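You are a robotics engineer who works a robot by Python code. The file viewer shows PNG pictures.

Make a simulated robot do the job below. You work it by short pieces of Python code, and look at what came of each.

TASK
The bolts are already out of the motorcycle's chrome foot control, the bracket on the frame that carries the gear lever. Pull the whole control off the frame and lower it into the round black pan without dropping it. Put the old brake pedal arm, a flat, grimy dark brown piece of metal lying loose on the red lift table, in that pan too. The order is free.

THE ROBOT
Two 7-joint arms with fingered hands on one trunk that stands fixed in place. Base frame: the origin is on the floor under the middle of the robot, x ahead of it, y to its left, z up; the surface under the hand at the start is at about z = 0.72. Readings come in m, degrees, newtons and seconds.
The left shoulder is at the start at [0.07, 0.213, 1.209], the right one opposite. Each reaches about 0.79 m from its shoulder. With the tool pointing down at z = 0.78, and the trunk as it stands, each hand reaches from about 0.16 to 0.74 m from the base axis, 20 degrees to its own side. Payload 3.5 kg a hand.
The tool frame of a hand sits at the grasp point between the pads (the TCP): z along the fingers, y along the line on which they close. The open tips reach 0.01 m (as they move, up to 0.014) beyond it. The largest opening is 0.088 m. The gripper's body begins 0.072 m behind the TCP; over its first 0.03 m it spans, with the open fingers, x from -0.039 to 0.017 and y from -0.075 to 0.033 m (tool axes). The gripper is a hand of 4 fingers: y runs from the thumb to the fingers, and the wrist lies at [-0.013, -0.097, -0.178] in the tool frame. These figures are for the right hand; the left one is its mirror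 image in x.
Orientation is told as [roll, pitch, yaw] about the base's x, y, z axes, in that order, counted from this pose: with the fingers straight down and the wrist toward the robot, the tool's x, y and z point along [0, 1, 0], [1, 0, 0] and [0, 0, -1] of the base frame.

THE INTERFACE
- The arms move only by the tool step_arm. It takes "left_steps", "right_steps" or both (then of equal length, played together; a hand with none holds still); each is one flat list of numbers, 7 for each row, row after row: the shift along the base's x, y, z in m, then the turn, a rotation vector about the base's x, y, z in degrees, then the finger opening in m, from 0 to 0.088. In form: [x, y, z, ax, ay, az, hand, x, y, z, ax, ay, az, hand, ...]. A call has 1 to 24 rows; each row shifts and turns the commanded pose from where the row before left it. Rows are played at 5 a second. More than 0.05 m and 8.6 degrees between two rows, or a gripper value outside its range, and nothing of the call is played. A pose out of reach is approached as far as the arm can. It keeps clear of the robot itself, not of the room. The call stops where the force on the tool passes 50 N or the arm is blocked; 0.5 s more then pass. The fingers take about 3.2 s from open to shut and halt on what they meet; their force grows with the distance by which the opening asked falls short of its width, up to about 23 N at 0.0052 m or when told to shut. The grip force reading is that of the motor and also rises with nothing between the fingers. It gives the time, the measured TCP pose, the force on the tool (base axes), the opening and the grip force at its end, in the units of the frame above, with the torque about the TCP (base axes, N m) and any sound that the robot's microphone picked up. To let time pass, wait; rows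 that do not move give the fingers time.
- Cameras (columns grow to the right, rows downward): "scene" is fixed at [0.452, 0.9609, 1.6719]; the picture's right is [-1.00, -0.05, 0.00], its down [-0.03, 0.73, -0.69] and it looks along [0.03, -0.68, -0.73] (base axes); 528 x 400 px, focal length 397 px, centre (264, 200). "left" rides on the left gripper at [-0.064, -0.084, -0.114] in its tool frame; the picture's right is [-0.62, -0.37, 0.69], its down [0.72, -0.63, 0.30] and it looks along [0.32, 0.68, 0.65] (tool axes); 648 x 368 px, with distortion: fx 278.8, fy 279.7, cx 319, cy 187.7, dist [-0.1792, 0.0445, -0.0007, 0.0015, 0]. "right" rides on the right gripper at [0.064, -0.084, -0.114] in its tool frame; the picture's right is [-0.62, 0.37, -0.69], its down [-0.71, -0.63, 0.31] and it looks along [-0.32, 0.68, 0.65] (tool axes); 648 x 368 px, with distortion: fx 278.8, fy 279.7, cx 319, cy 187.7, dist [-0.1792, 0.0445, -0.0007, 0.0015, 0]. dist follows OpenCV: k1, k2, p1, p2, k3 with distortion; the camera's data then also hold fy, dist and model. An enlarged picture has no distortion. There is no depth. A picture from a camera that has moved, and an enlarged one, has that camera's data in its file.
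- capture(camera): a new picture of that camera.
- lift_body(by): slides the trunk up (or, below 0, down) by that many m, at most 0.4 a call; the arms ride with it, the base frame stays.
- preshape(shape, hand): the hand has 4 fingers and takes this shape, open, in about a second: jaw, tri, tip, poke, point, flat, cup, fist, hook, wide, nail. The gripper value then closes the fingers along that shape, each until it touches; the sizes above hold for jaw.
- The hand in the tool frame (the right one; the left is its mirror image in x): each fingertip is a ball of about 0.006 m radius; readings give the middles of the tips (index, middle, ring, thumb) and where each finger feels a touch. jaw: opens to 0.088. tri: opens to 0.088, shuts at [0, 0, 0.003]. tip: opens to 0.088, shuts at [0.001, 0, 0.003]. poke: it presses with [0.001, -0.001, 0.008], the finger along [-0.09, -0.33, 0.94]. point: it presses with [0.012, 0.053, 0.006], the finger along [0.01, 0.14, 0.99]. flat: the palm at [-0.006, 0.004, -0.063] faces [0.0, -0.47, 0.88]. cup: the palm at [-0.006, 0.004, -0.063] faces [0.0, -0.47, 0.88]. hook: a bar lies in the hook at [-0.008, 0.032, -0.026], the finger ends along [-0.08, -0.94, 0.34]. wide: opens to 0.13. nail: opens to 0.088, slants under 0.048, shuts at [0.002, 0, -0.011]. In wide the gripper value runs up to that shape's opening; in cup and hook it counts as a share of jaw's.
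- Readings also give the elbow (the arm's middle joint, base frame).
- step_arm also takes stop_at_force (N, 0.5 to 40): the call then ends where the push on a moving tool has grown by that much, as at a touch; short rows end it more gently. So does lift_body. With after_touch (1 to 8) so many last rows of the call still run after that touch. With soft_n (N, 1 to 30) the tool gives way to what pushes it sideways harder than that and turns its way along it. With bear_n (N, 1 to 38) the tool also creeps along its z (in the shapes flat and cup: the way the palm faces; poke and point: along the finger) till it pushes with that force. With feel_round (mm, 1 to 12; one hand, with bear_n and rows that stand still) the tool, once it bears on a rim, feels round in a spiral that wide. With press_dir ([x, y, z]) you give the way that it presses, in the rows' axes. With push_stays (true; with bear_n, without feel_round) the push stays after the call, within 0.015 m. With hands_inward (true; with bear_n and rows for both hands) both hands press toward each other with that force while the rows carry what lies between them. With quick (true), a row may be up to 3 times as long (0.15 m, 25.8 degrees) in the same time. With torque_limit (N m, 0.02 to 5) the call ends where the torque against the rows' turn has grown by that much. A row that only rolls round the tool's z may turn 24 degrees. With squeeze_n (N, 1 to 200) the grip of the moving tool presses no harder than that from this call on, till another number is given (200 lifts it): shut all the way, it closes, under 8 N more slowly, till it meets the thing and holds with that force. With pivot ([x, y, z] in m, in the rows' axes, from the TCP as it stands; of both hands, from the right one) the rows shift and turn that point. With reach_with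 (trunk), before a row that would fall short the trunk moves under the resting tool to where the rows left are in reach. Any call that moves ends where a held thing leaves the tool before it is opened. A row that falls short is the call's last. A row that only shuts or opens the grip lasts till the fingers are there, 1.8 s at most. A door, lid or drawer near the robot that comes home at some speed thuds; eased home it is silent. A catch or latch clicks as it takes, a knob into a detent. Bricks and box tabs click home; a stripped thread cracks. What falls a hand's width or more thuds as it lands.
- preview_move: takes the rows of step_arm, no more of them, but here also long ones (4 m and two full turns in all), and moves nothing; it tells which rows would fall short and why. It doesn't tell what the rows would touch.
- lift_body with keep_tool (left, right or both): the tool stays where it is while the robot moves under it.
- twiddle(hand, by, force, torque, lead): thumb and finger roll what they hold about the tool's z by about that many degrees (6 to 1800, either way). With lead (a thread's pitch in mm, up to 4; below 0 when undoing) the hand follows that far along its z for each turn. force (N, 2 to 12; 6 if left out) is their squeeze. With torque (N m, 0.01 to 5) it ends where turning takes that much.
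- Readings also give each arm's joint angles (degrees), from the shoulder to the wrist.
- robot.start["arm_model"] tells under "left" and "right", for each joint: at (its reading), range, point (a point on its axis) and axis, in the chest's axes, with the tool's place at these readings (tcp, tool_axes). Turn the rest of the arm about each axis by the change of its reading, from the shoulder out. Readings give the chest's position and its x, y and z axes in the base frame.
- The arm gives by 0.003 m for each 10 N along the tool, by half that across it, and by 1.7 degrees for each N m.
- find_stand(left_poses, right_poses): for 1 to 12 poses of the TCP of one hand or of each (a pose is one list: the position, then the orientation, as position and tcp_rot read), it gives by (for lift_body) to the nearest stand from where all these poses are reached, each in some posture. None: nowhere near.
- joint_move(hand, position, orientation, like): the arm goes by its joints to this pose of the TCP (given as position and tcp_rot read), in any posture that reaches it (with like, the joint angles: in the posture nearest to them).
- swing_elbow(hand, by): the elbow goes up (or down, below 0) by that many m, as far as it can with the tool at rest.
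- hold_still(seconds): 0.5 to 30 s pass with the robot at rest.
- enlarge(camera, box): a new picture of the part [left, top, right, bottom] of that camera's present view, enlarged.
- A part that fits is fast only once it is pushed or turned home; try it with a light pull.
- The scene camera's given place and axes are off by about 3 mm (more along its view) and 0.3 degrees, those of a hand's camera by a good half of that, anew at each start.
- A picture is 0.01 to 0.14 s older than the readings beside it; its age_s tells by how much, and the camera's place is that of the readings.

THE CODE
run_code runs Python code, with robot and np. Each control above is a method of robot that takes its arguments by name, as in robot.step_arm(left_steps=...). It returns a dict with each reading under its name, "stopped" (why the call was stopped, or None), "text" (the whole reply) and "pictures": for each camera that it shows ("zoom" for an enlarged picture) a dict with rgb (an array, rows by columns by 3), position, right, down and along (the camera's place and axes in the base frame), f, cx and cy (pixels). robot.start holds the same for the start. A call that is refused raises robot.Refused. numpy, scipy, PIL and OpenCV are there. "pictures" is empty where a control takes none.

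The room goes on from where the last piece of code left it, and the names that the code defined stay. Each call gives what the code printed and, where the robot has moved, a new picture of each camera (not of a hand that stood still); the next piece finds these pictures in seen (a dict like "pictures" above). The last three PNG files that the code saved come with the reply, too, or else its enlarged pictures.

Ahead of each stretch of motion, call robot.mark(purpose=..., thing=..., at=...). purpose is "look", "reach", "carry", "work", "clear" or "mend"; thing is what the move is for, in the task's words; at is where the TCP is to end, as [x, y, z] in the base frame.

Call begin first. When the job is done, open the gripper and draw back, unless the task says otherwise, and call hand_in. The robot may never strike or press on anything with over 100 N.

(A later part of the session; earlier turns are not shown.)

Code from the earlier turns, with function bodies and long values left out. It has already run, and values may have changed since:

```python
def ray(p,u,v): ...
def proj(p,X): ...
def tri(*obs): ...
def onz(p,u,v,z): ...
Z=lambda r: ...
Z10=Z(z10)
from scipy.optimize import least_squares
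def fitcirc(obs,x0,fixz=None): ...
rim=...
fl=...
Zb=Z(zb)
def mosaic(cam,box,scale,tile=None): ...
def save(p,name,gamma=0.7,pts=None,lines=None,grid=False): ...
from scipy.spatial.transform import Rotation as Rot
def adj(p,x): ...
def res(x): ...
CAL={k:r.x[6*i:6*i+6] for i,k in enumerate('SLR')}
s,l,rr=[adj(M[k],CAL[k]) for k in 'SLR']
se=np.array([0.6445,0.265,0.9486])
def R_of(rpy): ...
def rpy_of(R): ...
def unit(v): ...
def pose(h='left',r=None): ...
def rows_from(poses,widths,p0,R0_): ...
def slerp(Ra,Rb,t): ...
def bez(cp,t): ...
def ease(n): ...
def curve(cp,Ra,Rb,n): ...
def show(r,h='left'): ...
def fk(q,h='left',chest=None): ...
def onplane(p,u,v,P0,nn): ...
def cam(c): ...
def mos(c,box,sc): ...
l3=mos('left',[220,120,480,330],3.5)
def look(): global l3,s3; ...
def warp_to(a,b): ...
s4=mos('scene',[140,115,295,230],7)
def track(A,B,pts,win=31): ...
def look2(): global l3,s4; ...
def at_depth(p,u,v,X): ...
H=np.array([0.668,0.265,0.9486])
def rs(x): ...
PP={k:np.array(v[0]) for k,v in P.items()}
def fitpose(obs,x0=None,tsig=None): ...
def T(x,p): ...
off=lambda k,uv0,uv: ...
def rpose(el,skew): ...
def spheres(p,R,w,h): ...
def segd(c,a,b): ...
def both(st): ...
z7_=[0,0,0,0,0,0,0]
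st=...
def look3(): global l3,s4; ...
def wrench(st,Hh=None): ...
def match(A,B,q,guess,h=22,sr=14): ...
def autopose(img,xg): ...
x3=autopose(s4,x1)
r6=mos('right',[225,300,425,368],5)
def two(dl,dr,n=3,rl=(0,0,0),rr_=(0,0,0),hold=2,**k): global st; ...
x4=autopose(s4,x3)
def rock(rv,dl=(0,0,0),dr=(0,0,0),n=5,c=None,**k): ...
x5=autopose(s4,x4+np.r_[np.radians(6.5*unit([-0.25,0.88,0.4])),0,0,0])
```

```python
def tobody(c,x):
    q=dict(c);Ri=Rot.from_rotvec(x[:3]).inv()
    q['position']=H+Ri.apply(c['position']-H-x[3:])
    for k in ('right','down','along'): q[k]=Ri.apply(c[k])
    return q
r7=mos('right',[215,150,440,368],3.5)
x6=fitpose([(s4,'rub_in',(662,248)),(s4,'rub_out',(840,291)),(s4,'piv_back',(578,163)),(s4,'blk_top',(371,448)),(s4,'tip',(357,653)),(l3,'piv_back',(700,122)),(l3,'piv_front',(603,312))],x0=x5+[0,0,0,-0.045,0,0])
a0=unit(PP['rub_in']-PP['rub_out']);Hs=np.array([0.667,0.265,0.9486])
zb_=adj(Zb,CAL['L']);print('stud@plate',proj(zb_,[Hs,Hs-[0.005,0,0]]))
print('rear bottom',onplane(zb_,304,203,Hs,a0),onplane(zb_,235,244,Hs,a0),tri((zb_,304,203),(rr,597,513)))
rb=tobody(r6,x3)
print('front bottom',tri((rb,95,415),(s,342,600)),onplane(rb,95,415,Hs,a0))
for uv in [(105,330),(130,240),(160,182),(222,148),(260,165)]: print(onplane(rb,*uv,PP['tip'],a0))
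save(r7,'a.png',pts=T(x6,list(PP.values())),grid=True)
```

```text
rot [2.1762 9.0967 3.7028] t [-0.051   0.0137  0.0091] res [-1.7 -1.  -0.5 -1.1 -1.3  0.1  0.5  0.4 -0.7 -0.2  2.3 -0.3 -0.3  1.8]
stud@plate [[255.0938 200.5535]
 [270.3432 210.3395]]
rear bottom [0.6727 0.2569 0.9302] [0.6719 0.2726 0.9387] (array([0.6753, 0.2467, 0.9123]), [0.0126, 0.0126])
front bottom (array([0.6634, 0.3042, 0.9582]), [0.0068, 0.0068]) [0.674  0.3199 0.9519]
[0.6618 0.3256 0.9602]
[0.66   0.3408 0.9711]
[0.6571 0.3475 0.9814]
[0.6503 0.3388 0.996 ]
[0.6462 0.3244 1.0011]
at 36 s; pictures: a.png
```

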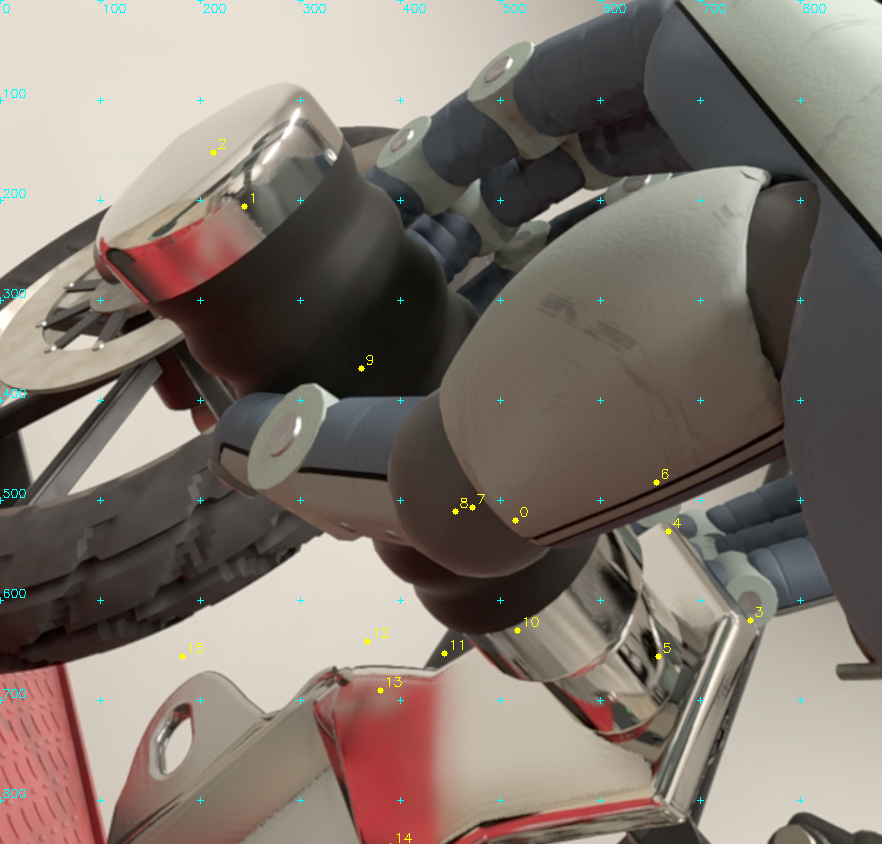

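```python
PP['tabhole']=onplane(rb,181,245,PP['tip'],a0)
def fitpose2(obs,x0,sig):
    def rs(x):
        r=np.concatenate([(proj(c,T(x,PP[k]))[0]-uv)*np.linalg.norm(T(x,PP[k])-c['position'])/c['f']/0.0015 for c,k,uv in obs])
        return np.r_[r,(x-x0)/sig]
    r=least_squares(rs,x0);print('rot',np.degrees(r.x[:3]),'t',r.x[3:],'res',r.fun.round(1));return r.x
x6=fitpose2([(s4,'rub_in',(662,248)),(s4,'rub_out',(840,291)),(s4,'piv_back',(578,163)),(s4,'blk_top',(371,448)),(s4,'tip',(357,653)),(l3,'piv_back',(700,122)),(l3,'piv_front',(603,312)),(r7,'piv_back',(742,620)),(r7,'tabhole',(175,738)),(r7,'rub_out',(248,226))],np.r_[x5[:3],-0.05,0,0],np.array([.1,.1,.1,.01,.003,.003]))
hull={'rb':[0.675,0.256,0.930],'fb':[0.671,0.316,0.953],'tab':[0.66,0.341,0.971],'tab2':[0.657,0.3475,0.981]}
e1=unit(np.cross(a0,[0,0,1]));e2=np.cross(a0,e1)
capring=np.array([PP['cap']+0.001*a0+0.0175*(np.cos(t)*e1+np.sin(t)*e2) for t in np.linspace(0,2*np.pi,25)])
HP=np.vstack([list(hull.values()),capring])
pl,Rl=pose();pr,Rr=pose('right');F,Mm=wrench(st)
com_line0=(H+np.array([-Mm[1],Mm[0],0])/F[2]);print(com_line0)
rvc=np.radians(29)*unit([0.21,-0.98,0])
HPn=pl+Rot.from_rotvec(rvc).apply(T(x6,HP)-pl)
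print(HPn[:4],HPn[4:][HPn[4:,2].argmin()],HPn[4:][HPn[4:,0].argmin()])
mid=(HPn[:2].mean(0)+HPn[4:].mean(0))/2
rimc=fitcirc([(adj(p,CAL['S'] if p is Z10 else CAL['L']),u,v) for p,u,v in rim],[.52,.45,.82,.15]);flc=fitcirc([(adj(p,CAL['S'] if p is Z10 else CAL['L']),u,v) for p,u,v in fl],[.52,.45,.72,.13]);print(rimc,flc)
PAN=(rimc[0][:2]+flc[0][:2])/2
dd=np.r_[PAN-mid[:2],0.0]+[-0.005,-0.01,0];print(dd)
n=18;Lp=[];Rp=[]
for t in ease(n):
    Rw=Rot.from_rotvec(rvc*t).as_matrix();d=bez([[0,0,0],dd*[0.9,0.4,0],dd],t)
    Lp.append((pl+d,Rw@Rl));Rp.append((pl+d+Rw@(pr-pl),Rw@Rr))
Lrows=rows_from(Lp,[0]*n,pl,Rl);Rrows=rows_from(Rp,[0]*n,pr,Rr)
print(Lp[-1][0],Rp[-1][0],'Lwrist',Lp[-1][0]+Lp[-1][1]@[0.013,-0.097,-0.178],'Rwrist',Rp[-1][0]+Rp[-1][1]@[-0.013,-0.097,-0.178],'Rcam',Rp[-1][0]+Rp[-1][1]@[0.064,-0.084,-0.114])
print(robot.preview_move(left_steps=Lrows,right_steps=Rrows)['text'])
```

```text
rot [-2.054   9.0618  2.2832] t [-0.0492  0.0009  0.0026] res [-1.2 -0.7 -0.6 -0.3 -0.7 -0.2  0.2  1.  -0.8  0.3  1.2 -0.3  0.4  0.8
  1.3 -0.2 -0.4  0.  -1.1 -0.9  0.3  0.5 -0.3  0.1  0.3  0.9]
net F [ 0.2 -0.1 13.9] M [-0.49  2.04  0.04]
[0.5214 0.23   0.9486]
[[0.6959 0.2721 0.9826]
 [0.6817 0.3303 1.006 ]
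 [0.6641 0.3537 1.0206]
 [0.6577 0.3595 1.0294]] [0.4653 0.2099 0.9741] [0.4438 0.2092 1.0001]
(array([0.5316, 0.4355, 0.8051, 0.1629]), np.float64(0.0022730138680290835)) (array([0.5322, 0.4352, 0.7234, 0.1328]), np.float64(0.002190624014505871))
[-0.0449  0.1681  0.    ]
[0.5191 0.4124 1.101 ] [0.4355 0.3792 1.0098] Lwrist [0.3654 0.3758 1.2288] Rwrist [0.4198 0.1775 0.992 ] Rcam [0.3839 0.253  0.9354]
right hand would fall short: row 17 (row 17: the arm would meet the robot's body; short by 0.006 m and 1.0 degrees; the last pose is in reach with the trunk moved by -0.05 m; with reach_with the robot looks for a place from which the rows are in reach)
left fingertips at the last pose, as now bent (base frame): [[0.525, 0.406, 1.097], [0.518, 0.42, 1.104], [0.522, 0.429, 1.113], [0.519, 0.407, 1.099]]
right fingertips at the last pose, as now bent (base frame): [[0.424, 0.391, 1.019], [0.433, 0.389, 1.028], [0.443, 0.383, 1.037], [0.449, 0.371, 0.991]]
at 36 s; pictures: scene
```

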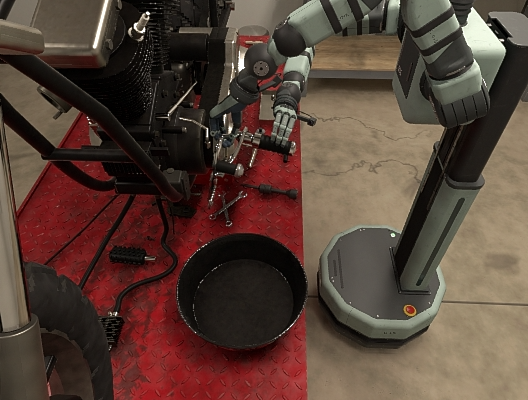

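```python
dd=np.array([-0.045,0.138,0.0]);rvc2=(Rot.from_euler('z',-4,degrees=True)*Rot.from_rotvec(rvc)).as_rotvec()
n=18;Lp=[];Rp=[];cl=[]
for t in ease(n):
    Rw=Rot.from_rotvec(rvc2*t).as_matrix();d=bez([[0,0,0],dd*[0.9,0.45,0],dd],t)
    Lp.append((pl+d,Rw@Rl));Rp.append((pl+d+Rw@(pr-pl),Rw@Rr))
    e=pl+d+(T(x6,[hull['rb'],PP['blk_back']])-pl)@Rw.T;cl.append(segd(se,e[0],e[1]))
Lrows=rows_from(Lp,[0]*n,pl,Rl)+z7_*3;Rrows=rows_from(Rp,[0]*n,pr,Rr)+z7_*3
tx=robot.preview_move(left_steps=Lrows,right_steps=Rrows)['text'];print(tx,min(cl))
if tx.startswith('every row') and min(cl)>0.012:
    robot.mark(purpose='carry',thing='chrome foot control',at=[0.52,0.45,0.84])
    st=robot.step_arm(left_steps=Lrows,right_steps=Rrows);both(st);wrench(st,pose()[0])
    s6=mos('scene',[160,150,340,330],5);save(s6,'b.png',grid=True)
    l3=mos('left',[220,100,480,330],3.2);save(l3,'a.png')
```

```text
every row is in reach
left fingertips at the last pose, as now bent (base frame): [[0.525, 0.375, 1.097], [0.519, 0.39, 1.104], [0.523, 0.399, 1.113], [0.518, 0.377, 1.099]]
right fingertips at the last pose, as now bent (base frame): [[0.422, 0.368, 1.019], [0.431, 0.365, 1.028], [0.441, 0.359, 1.037], [0.446, 0.346, 0.991]] 0.023769775348566422
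None 40.4 []
left [0.5175, 0.381, 1.1014] [31.9, -14.8, -22.6] F [1.3, 1.7, -9.3] [1.23, 2.49, -8.61] T [0.09, 0.06, -0.1] 0.0 [[-0.0062, 0.0103, -0.0089], [0.0102, 0.0087, -0.0123], [0.0255, 0.0087, -0.0142], [-0.005, 0.0007, -0.005]]
right [0.4318, 0.3562, 1.0087] [-69.7, -46.0, 135.1] F [-1.3, -2.9, -5.5] [-1.18, -2.44, -6.12] T [0.05, 0.11, -0.08] 0.0234 [[0.006, 0.0168, 0.003], [-0.0098, 0.0145, 0.0032], [-0.022, 0.0148, 0.0001], [-0.0002, -0.0214, 0.003]]
net F [-0.1 -0.1 14.7] M [-0.07  0.25  0.  ]
at 40 s; pictures: scene, right, left, b.png, a.png
```

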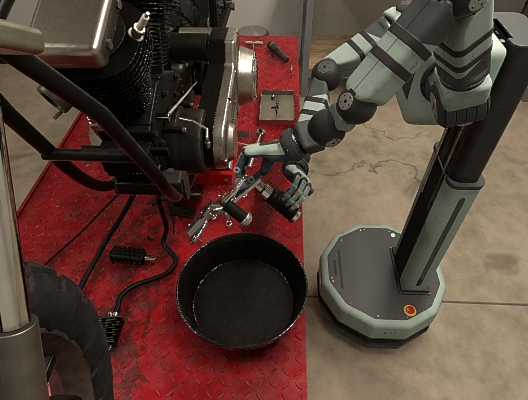

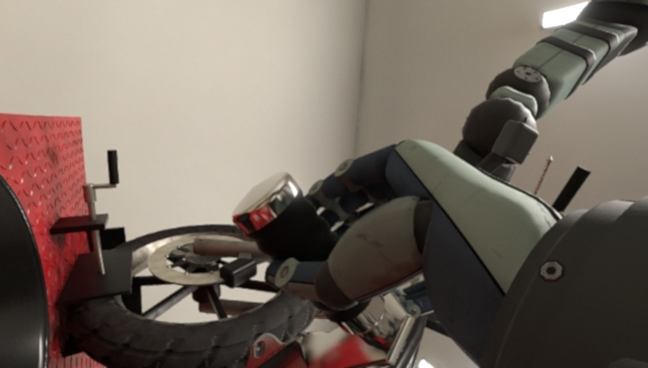

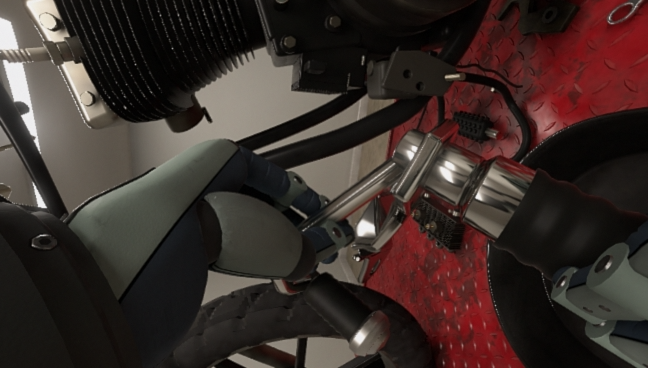

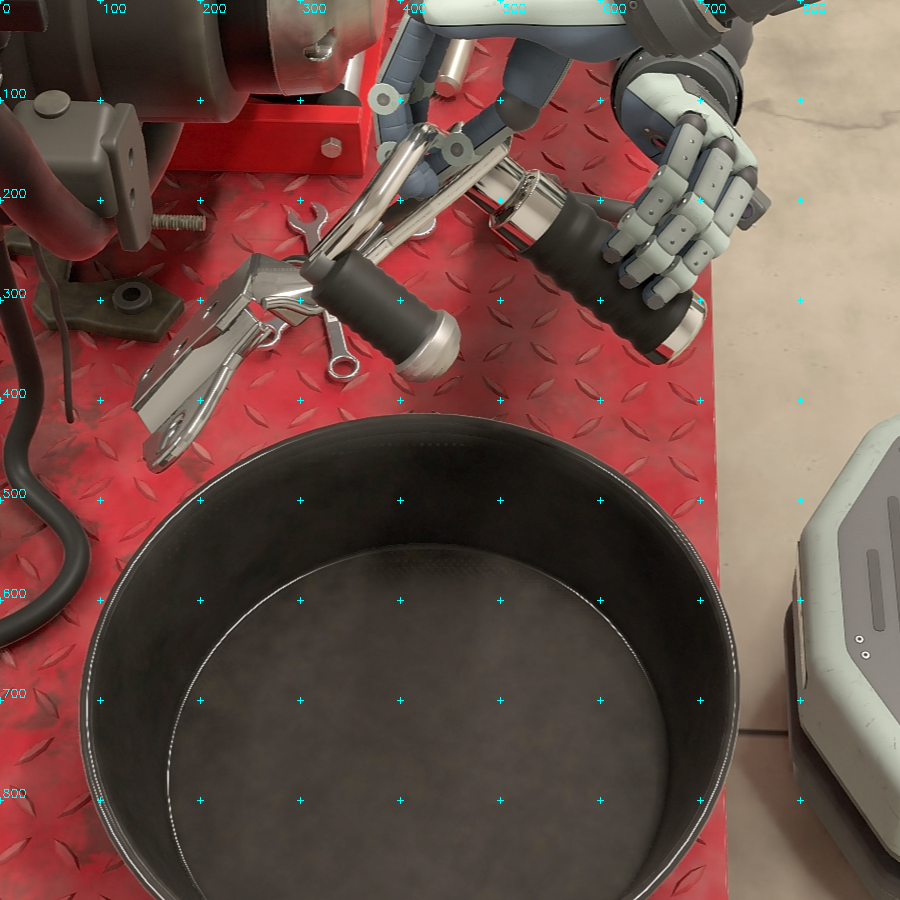

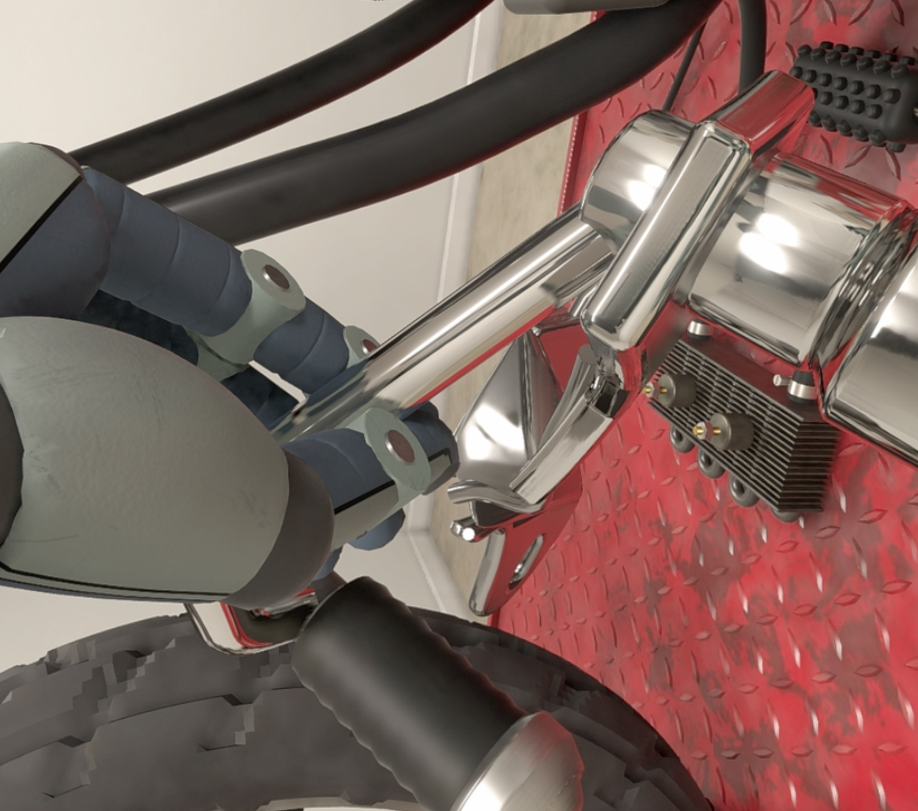

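```python
lu1=mos('left',[330,0,620,130],4)
st=robot.lift_body(by=-0.12);both(st)
if st['stopped'] is None:
    pl,Rl=pose();c=pl+Rl@[0.003,0.006,-0.013]
    rock(np.array([0,-9.,0]),[0.0005,0.0015,0.003],[-0.0005,-0.0015,-0.003],n=6,c=c);wrench(st,pose()[0])
    s6=mos('scene',[160,170,340,350],5);save(s6,'b.png',grid=True)
    l3=mos('left',[220,100,480,330],3.2);save(l3,'a.png');print(st['left_fingertips'])
```

```text
None 42.4 []
left [0.5167, 0.3805, 0.9813] [31.9, -14.8, -22.6] F [1.6, 2.0, -9.1] None T [0.08, 0.11, -0.06] 0.0 [[-0.0059, 0.0103, -0.0096], [0.0134, 0.0097, -0.0111], [0.0228, 0.0112, -0.0139], [-0.0054, 0.0008, -0.0054]]
right [0.4316, 0.3559, 0.8877] [-69.7, -46.1, 135.0] F [-1.3, -2.3, -6.2] None T [0.09, 0.09, -0.06] 0.0234 [[0.0057, 0.0165, 0.0026], [-0.009, 0.0153, 0.003], [-0.0224, 0.0148, 0.0007], [0.0007, -0.0203, 0.0023]]
None 44.5 []
left [0.5209, 0.3828, 0.982] [35.7, -23.3, -23.7] F [-0.4, 1.2, -13.3] [-0.82, 0.4, -12.83] T [0.1, 0.05, -0.08] 0.0 [[-0.0058, 0.0087, -0.0102], [0.0083, 0.0072, -0.0117], [0.0255, 0.0082, -0.014], [-0.0052, -0.0001, -0.0052]]
right [0.4507, 0.3527, 0.8744] [-78.0, -39.2, 140.9] F [1.3, -0.9, -1.5] [1.2, -1.33, -0.3] T [0.03, 0.09, -0.01] 0.0248 [[0.0033, 0.0161, 0.0033], [-0.0092, 0.0157, 0.0033], [-0.0229, 0.016, 0.0001], [-0.001, -0.0194, 0.0037]]
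net F [-0.4  0.9 13.1] M [ 1.52  1.93 -0.13]
net F [-0.4  0.9 13.1] M [ 0.    0.01 -0.04]
[[-0.0048, 0.0061, 0.0027], [0.009, -0.0026, 0.0009], [0.0221, -0.001, -0.0007], [-0.0058, -0.0007, 0.0011]]
at 45 s; pictures: scene, right, left, b.png, a.png
```

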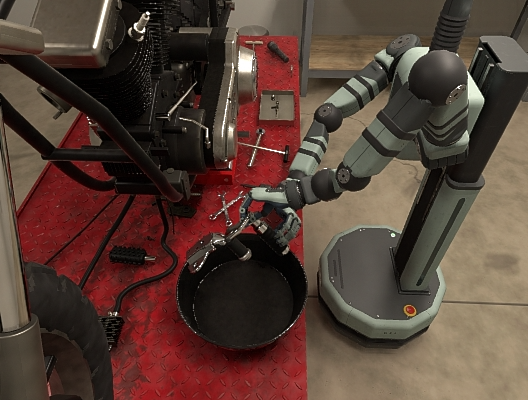

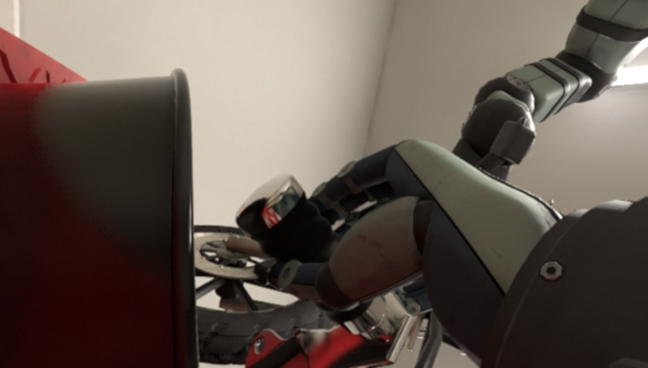

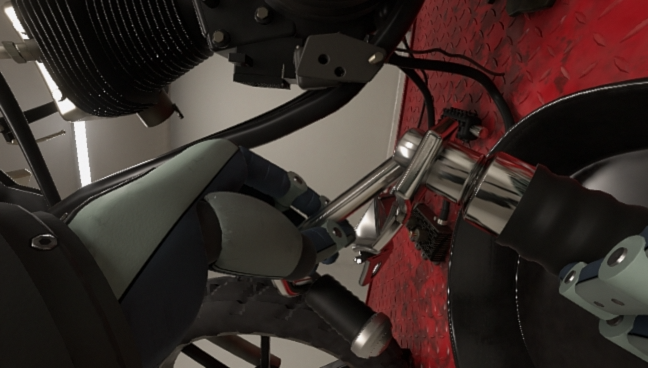

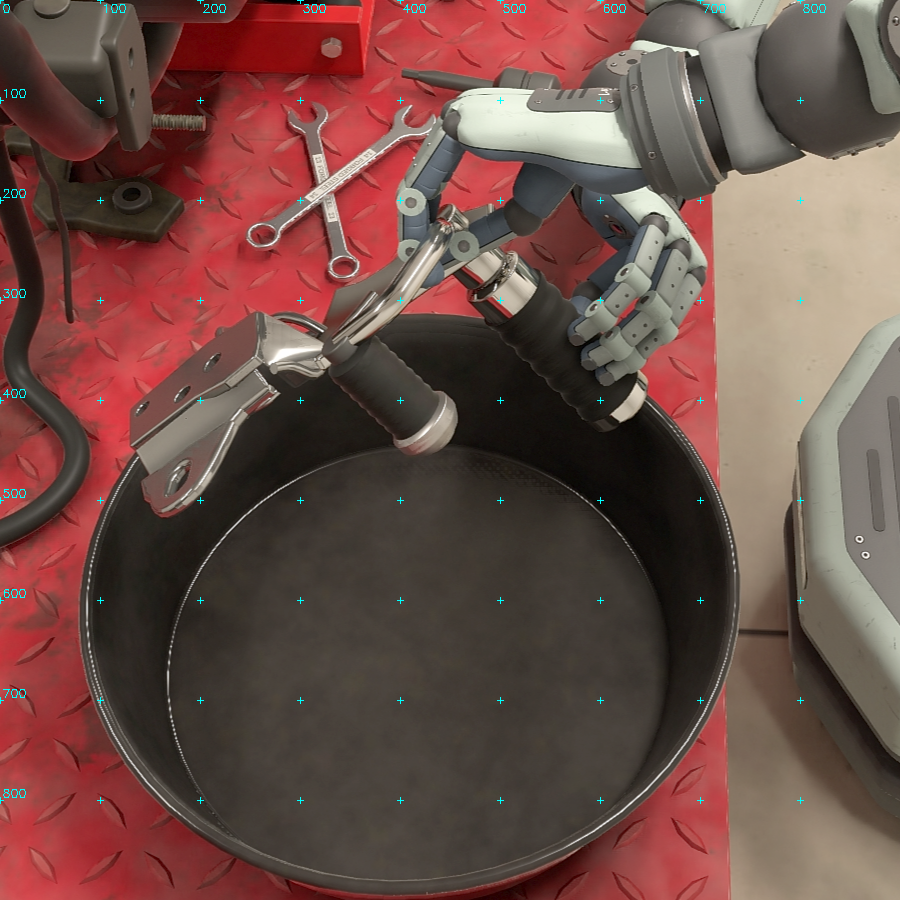

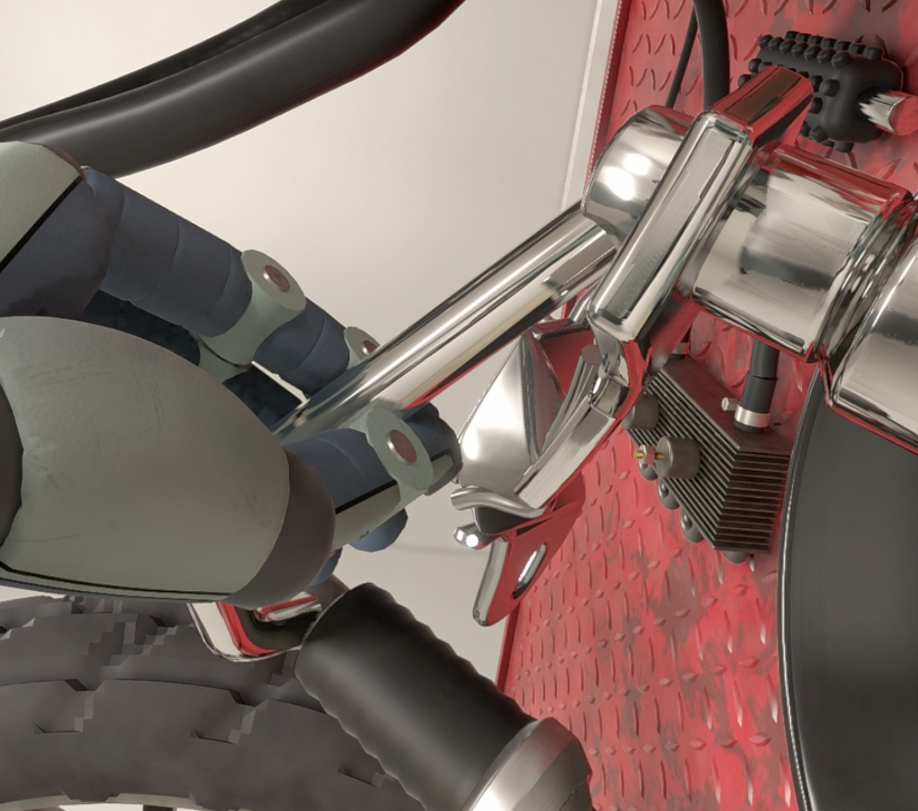

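```python
r8=mos('right',[215,150,440,368],3.5);l8=l3;s8=s6;pose8=pose()
pr,Rr=pose('right');print(Rr[:,2],Rr[:,1])
Rpark=np.array([0.44,-0.06,0.97]);RRp=Rot.from_euler('z',-36,degrees=True).as_matrix()@Rot.from_euler('y',12,degrees=True).as_matrix()@Rr
n=16
path=curve([pr,pr+[-0.03,-0.13,0.012],[0.43,0.1,0.93],Rpark],Rr,RRp,n)
rows=[0,0,0,0,0,0,0.045]+[0,0,0,0,0,0,0.062]+rows_from(path,[0.062]*n,pr,Rr)
def rimd(c): return np.hypot(np.linalg.norm(c[:2]-PAN)-0.163,c[2]-0.803)-0.004
SL=spheres(*pose(),0,'left')
for p,R in [(pr,Rr)]+path[:9]:
    SR=spheres(p,R,0.062,'right');print(p,'rim %.3f'%min(rimd(a)-ra for a,ra in SR),'left %.3f'%min(np.linalg.norm(a-b)-ra-rb for a,ra in SR for b,rb in SL))
tx=robot.preview_move(right_steps=rows)['text'];print(tx)
```

```text
[ 0.5149  0.842  -0.1611] [-0.6014  0.4887  0.632 ]
[0.4507 0.3527 0.8744] rim 0.041 left 0.059
[0.4482 0.3413 0.8755] rim 0.039 left 0.057
[0.4448 0.3248 0.8775] rim 0.042 left 0.052
[0.4412 0.304  0.8803] rim 0.042 left 0.049
[0.4376 0.2794 0.8844] rim 0.052 left 0.051
[0.4346 0.2519 0.8896] rim 0.071 left 0.062
[0.4323 0.2221 0.8959] rim 0.097 left 0.078
[0.4309 0.1904 0.9034] rim 0.127 left 0.097
[0.4304 0.1576 0.9117] rim 0.159 left 0.120
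[0.4307 0.1241 0.9206] rim 0.189 left 0.147
every row is in reach
right fingertips at the last pose, as now bent (base frame): [[0.439, -0.043, 0.98], [0.445, -0.05, 0.989], [0.449, -0.061, 0.997], [0.443, -0.075, 0.951]]
at 45 s; pictures: scene, 451_zoom.png, 452_zoom.png, 453_zoom.png
```

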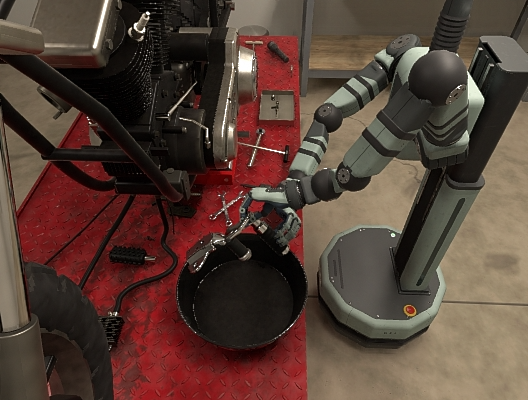

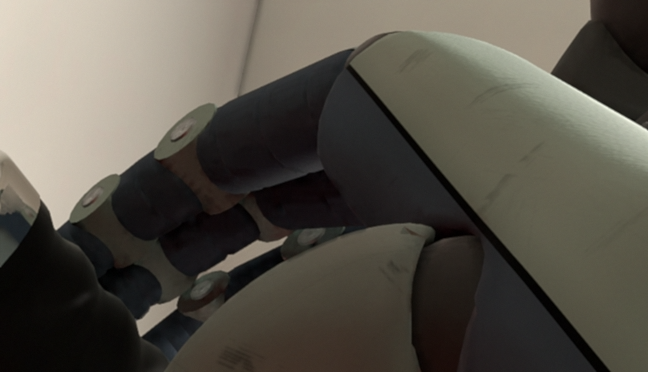

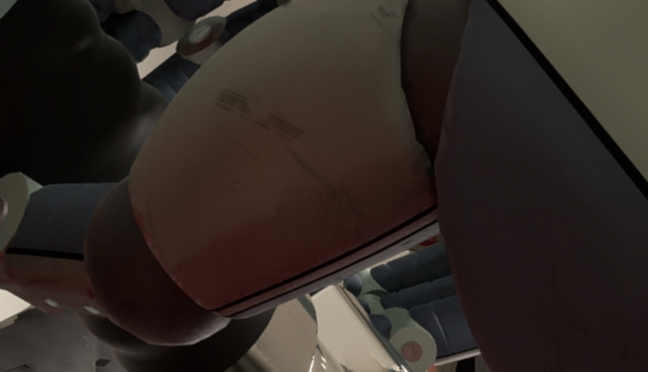

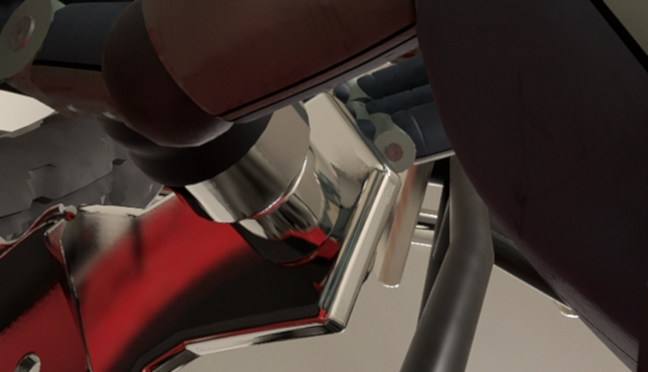

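```python
path=curve([pr,pr+[-0.055,-0.10,0.018],[0.44,0.1,0.93],Rpark],Rr,RRp,n)
rows=[0,0,0,0,0,0,0.066]+rows_from(path,[0.066]*n,pr,Rr)
tx=robot.preview_move(right_steps=rows)['text'];print(tx)
if tx.startswith('every row'):
    robot.mark(purpose='clear',thing='foot peg of the chrome foot control',at=[float(a) for a in Rpark])
    st=robot.step_arm(right_steps=rows);both(st);print(st['left_fingertips'],st['left_joint angles'],st['left_elbow'],st['right_elbow'])
    s6=mos('scene',[160,170,340,350],5);save(s6,'b.png',grid=True)
    l3=mos('left',[220,100,480,330],3.2);save(l3,'a.png',grid=True)
    r9=mos('right',[60,60,380,368],3);save(r9,'c.png',grid=True)
```

```text
every row is in reach
right fingertips at the last pose, as now bent (base frame): [[0.439, -0.043, 0.98], [0.444, -0.05, 0.989], [0.448, -0.061, 0.997], [0.443, -0.075, 0.951]]
None 50.8 []
left [0.5201, 0.3822, 0.9819] [35.7, -23.6, -23.6] F [0.0, -0.1, -14.3] None T [0.08, -0.12, 0.0] 0.0 [[-0.0086, 0.0105, -0.011], [0.0084, -0.0021, -0.0076], [0.0214, -0.0088, -0.0059], [-0.0065, -0.0001, -0.0059]]
right [0.4392, -0.0586, 0.9695] [-66.7, -47.6, 96.8] F [-0.3, 0.1, -0.8] None T [-0.02, -0.02, -0.02] 0.069 None
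[[-0.0057, 0.0051, 0.0038], [0.0076, -0.007, -0.0012], [0.0219, -0.0042, -0.002], [-0.0074, 0.0005, 0.0009]] [160.0, 24.0, -26.9, 128.6, -27.1, 37.3, -73.1] [0.1849, 0.3435, 1.3267] [0.2619, -0.4399, 1.0678]
at 51 s; pictures: scene, right, b.png, a.png, c.png
```

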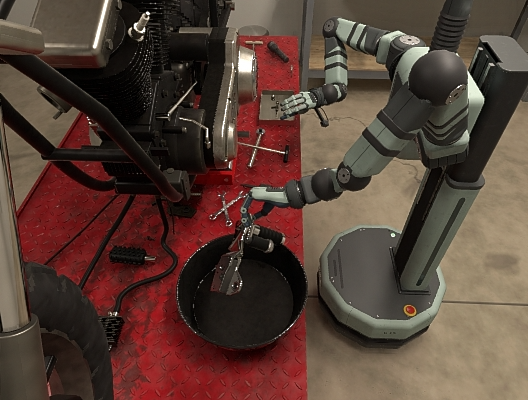

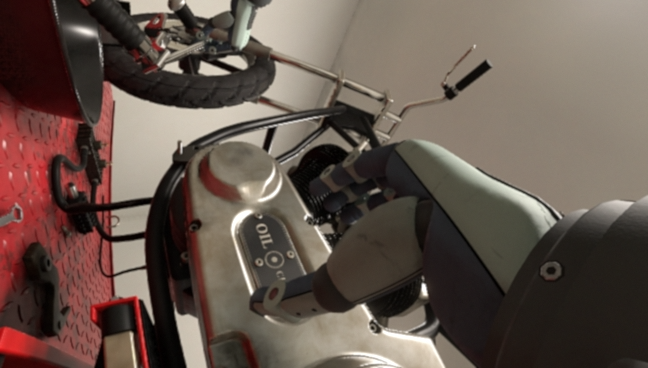

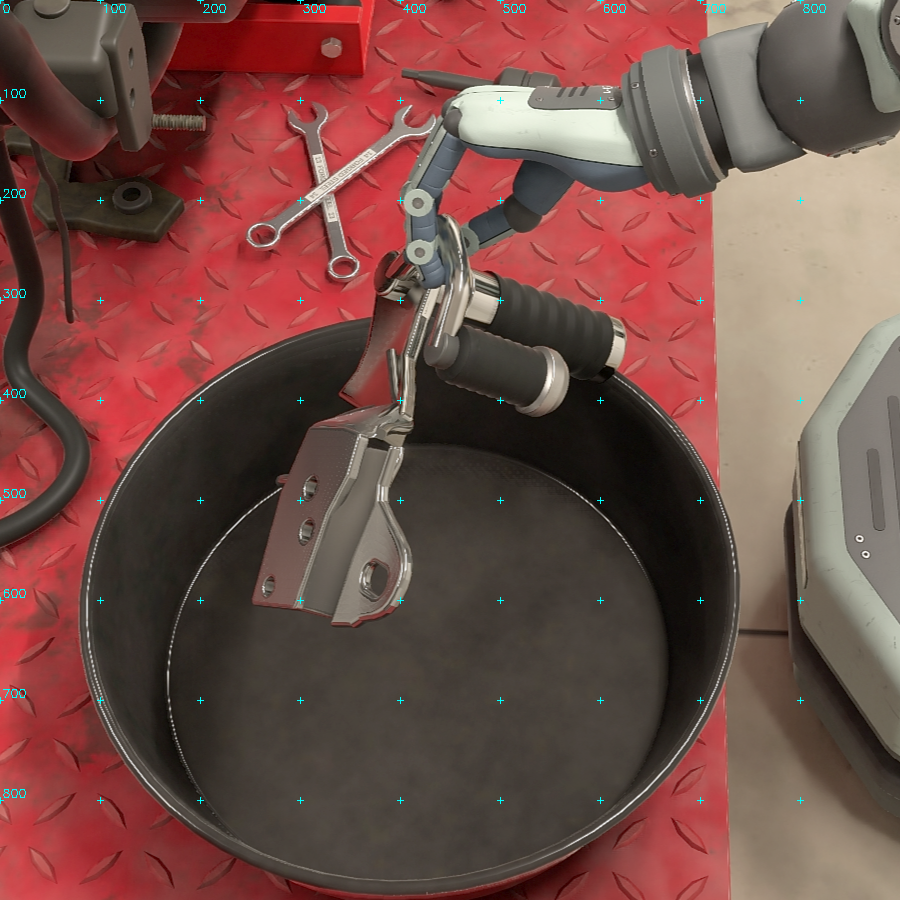

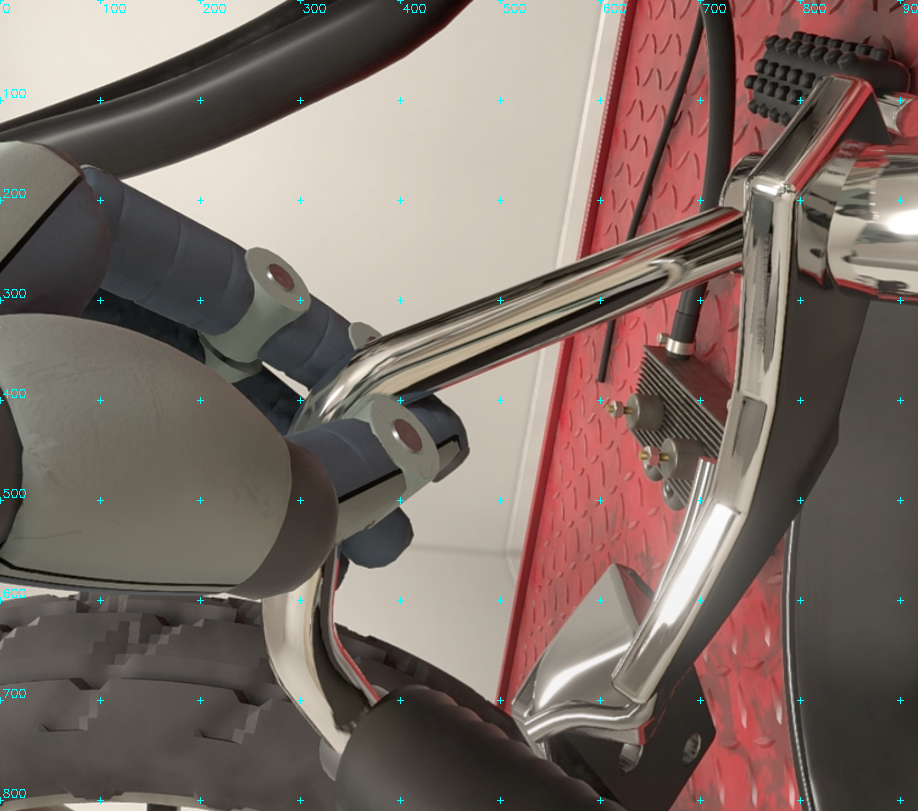

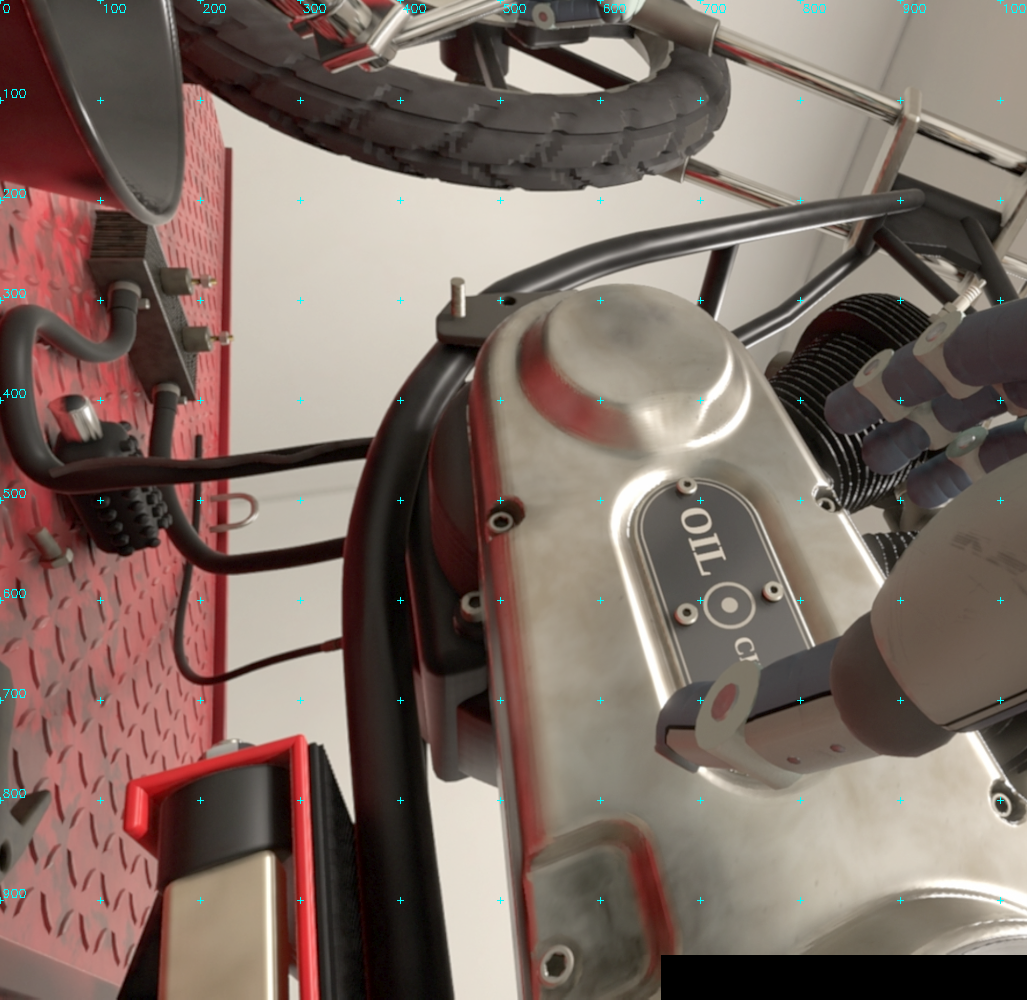

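```python
PP['hole']=np.array([0.673,0.265,0.9486])
xg=np.r_[np.radians([10,-25,45]),0,0,0];xg[3:]=pose()[0]-T(xg,PP['lever_bend'])
obs=[(l3,'piv_back',(768,186)),(l3,'blk_back',(615,567)),(l3,'blk_top',(517,708)),(l3,'arm_j1',(747,400)),(l3,'arm_j2',(728,505)),(l3,'arm_end',(630,692)),(s6,'blk_back',(311,428)),(s6,'blk_top',(360,437)),(s6,'tabhole',(374,578)),(s6,'rub_out',(607,346)),(s6,'hole',(269,586))]
x7=fitpose2(obs,xg,np.array([3,3,3,1,1,1.]))
W7=T(x7,HP);print(W7[:4],W7[4:][W7[4:,2].argmin()],W7[4:].mean(0),T(x7,PP['lever_bend']),T(x7,PP['piv_back']))
r10=mos('right',[60,0,270,110],4.5)
pts=np.vstack([W7[:4],T(x7,[PP[k] for k in ('hole','tabhole','piv_back','blk_back')])])
save(r10,'c.png',pts=pts,lines=[W7[4:]],grid=True);
s7=mos('scene',[200,200,300,305],8);save(s7,'b.png',pts=pts,lines=[W7[4:]],grid=True)
l7=mos('left',[280,90,648,368],2.5);save(l7,'a.png',pts=pts,lines=[W7[4:]],grid=True)
```

```text
rot [ 23.7948 -16.5104  32.114 ] t [-0.0812  0.2273 -0.0665] res [  5.  -12.4   0.3  -0.5  -0.7   0.4  -3.1   3.2  -2.3   2.9  -2.8   1.8
   1.5   0.5  -0.2   1.3  -0.6   4.9  -0.3  -0.9  -2.1   1.    0.1   0.
  -0.1  -0.    0.    0. ]
[[0.6004 0.497  0.8657]
 [0.5597 0.5309 0.9024]
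 [0.534  0.5369 0.9216]
 [0.5264 0.536  0.9312]] [0.4399 0.32   0.8309] [0.4295 0.3184 0.8445] [0.5131 0.3779 0.9968] [0.5243 0.3155 0.9262]
at 51 s; pictures: c.png, b.png, a.png
```

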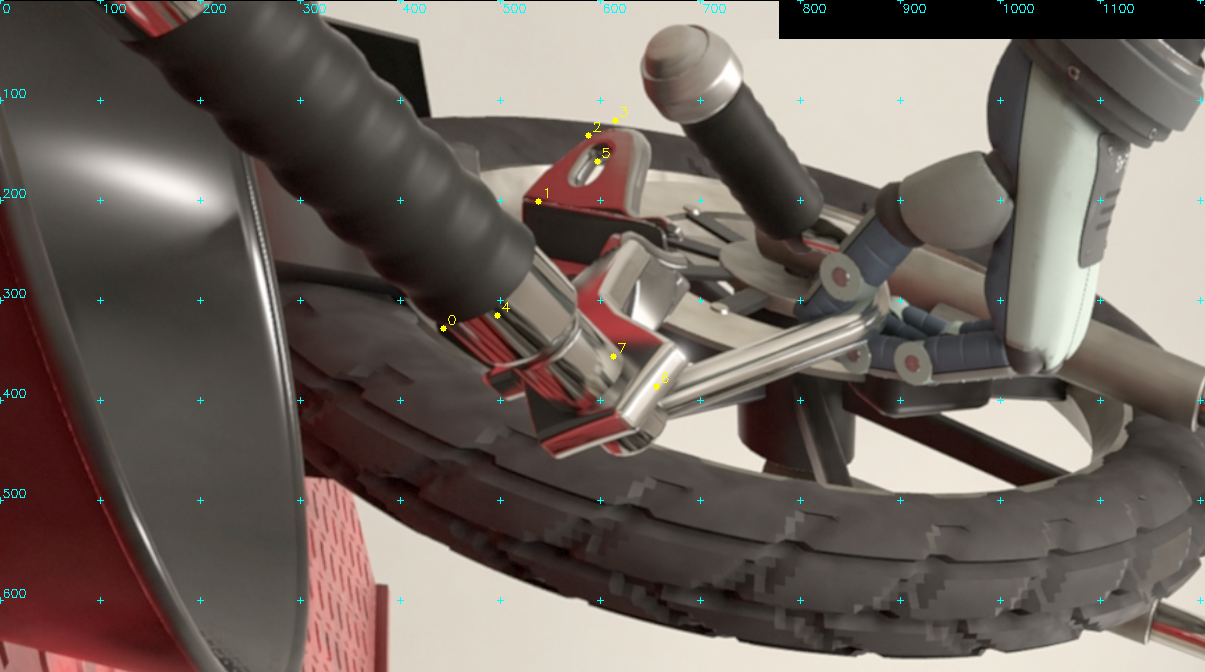

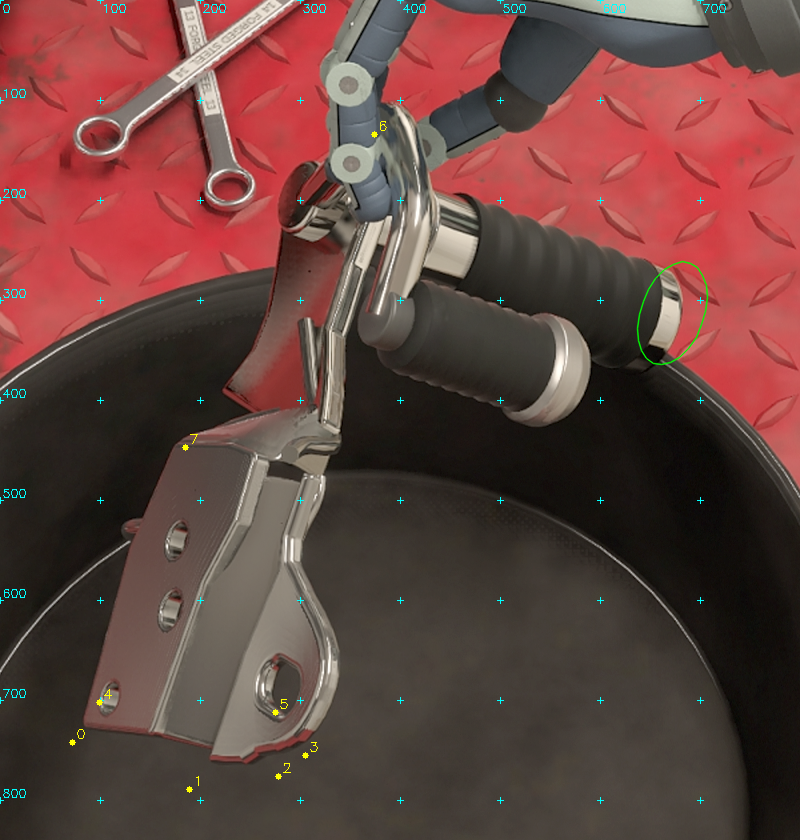

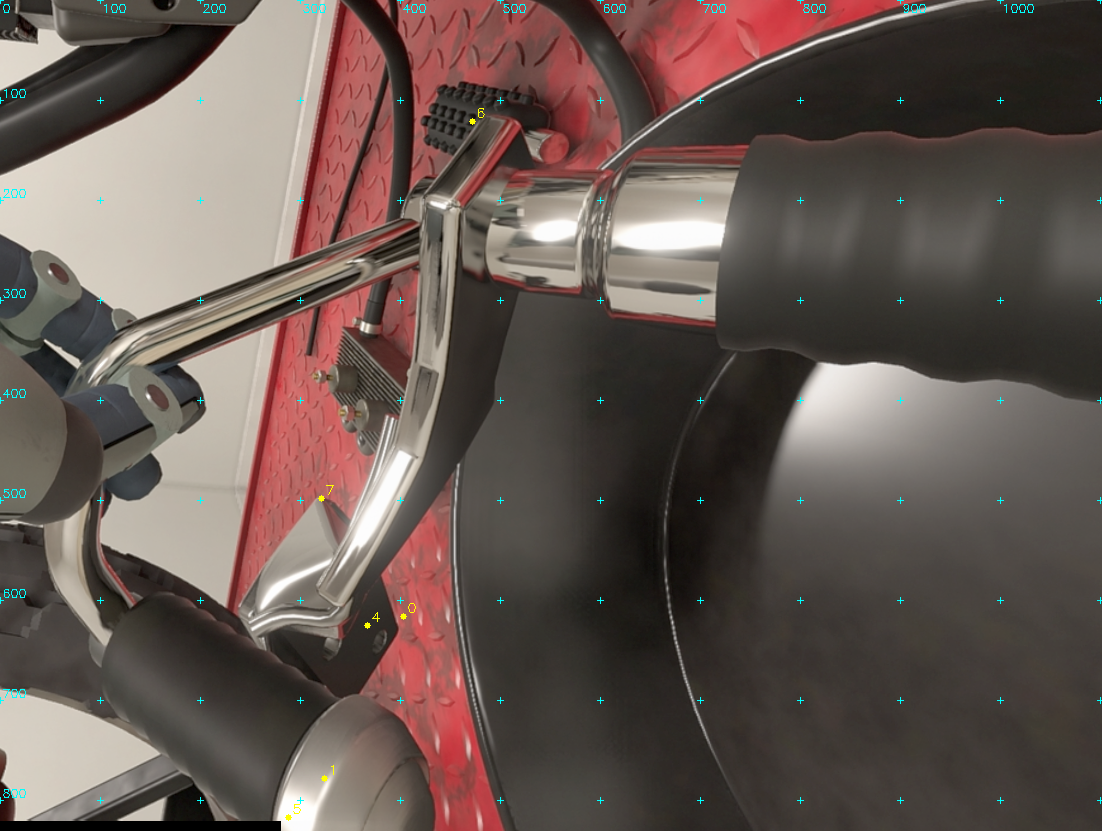

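```python
obs=[(l3,'piv_front',(770,190)),(l3,'piv_back',(843,84)),(r10,'piv_front',(680,353)),(r10,'piv_back',(630,420)),(l3,'blk_back',(615,567)),(l3,'blk_top',(517,708)),(l3,'arm_j1',(747,400)),(l3,'arm_j2',(728,505)),(l3,'arm_end',(630,692)),(s6,'blk_back',(311,428)),(s6,'blk_top',(360,437)),(s6,'rub_out',(603,346)),(s6,'hole',(269,586)),(r10,'rub_in',(497,280)),(l7,'rub_in',(742,243))]
x7=fitpose2(obs,x7,np.array([3,3,3,1,1,1.]))
Fw={'rb':tri((s7,88,725),(l7,397,628)),'fb':tri((s7,250,760),(r10,523,203)),'tabhole':tri((s7,285,688),(r10,588,166)),'tail':tri((s7,123,528),(r10,487,380)),'pivlow':tri((s7,225,395),(r10,552,455)),'shiftcap':tri((s7,565,380),(r10,680,60)),'tabtip':tri((s7,322,715),(r10,610,128))}
print(Fw)
print('body tail',tri((tobody(s7,x7),123,528),(rr,597,513)),tri((tobody(s7,x7),225,395),(rr,578,688)))
W7=T(x7,HP);print(W7[:4],W7[4:][W7[4:,2].argmin()],W7[4:].mean(0),T(x7,PP['lever_bend']))
pts=np.vstack([[v[0] for v in Fw.values()],T(x7,[PP[k] for k in ('hole','piv_back','blk_back')])])
for c,nm in ((r10,'c.png'),(s7,'b.png')): save(c,nm,pts=pts,lines=[W7[4:]],grid=True)
```

```text
rot [ 27.7735 -15.7339  35.3077] t [-0.0851  0.2303 -0.065 ] res [-1.8 -0.4 -1.5 -2.4 -0.7 -1.4  0.  -0.9  1.3 -0.7 -0.3 -1.4 -1.1 -0.1
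 -0.7 -0.2 -1.9 -0.8  0.9  1.2  0.1 -0.4 -3.9 -1.1  0.2  2.4 -3.2 -5.
 -2.  -2.2  0.   0.   0.  -0.   0.   0. ]
{'rb': (array([0.5942, 0.496 , 0.8718]), [0.0014, 0.0014]), 'fb': (array([0.5501, 0.515 , 0.8956]), [0.0055, 0.0055]), 'tabhole': (array([0.5351, 0.509 , 0.9196]), [0.0004, 0.0004]), 'tail': (array([0.5903, 0.435 , 0.8805]), [0.0021, 0.0021]), 'pivlow': (array([0.5751, 0.384 , 0.8921]), [0.0114, 0.0114]), 'shiftcap': (array([0.4645, 0.4201, 0.9445]), [0.0029, 0.0029]), 'tabtip': (array([0.524 , 0.5218, 0.9283]), [0.0008, 0.0008])}
body tail (array([0.6412, 0.2179, 0.9762]), [0.0045, 0.0045]) (array([0.5877, 0.1767, 0.9948]), [0.0009, 0.0009])
[[0.5958 0.5019 0.8673]
 [0.5537 0.5308 0.9064]
 [0.5279 0.534  0.9263]
 [0.5206 0.532  0.936 ]] [0.447  0.3164 0.8251] [0.437  0.3134 0.8387] [0.5193 0.37   0.9928]
at 51 s; pictures: c.png, b.png
```

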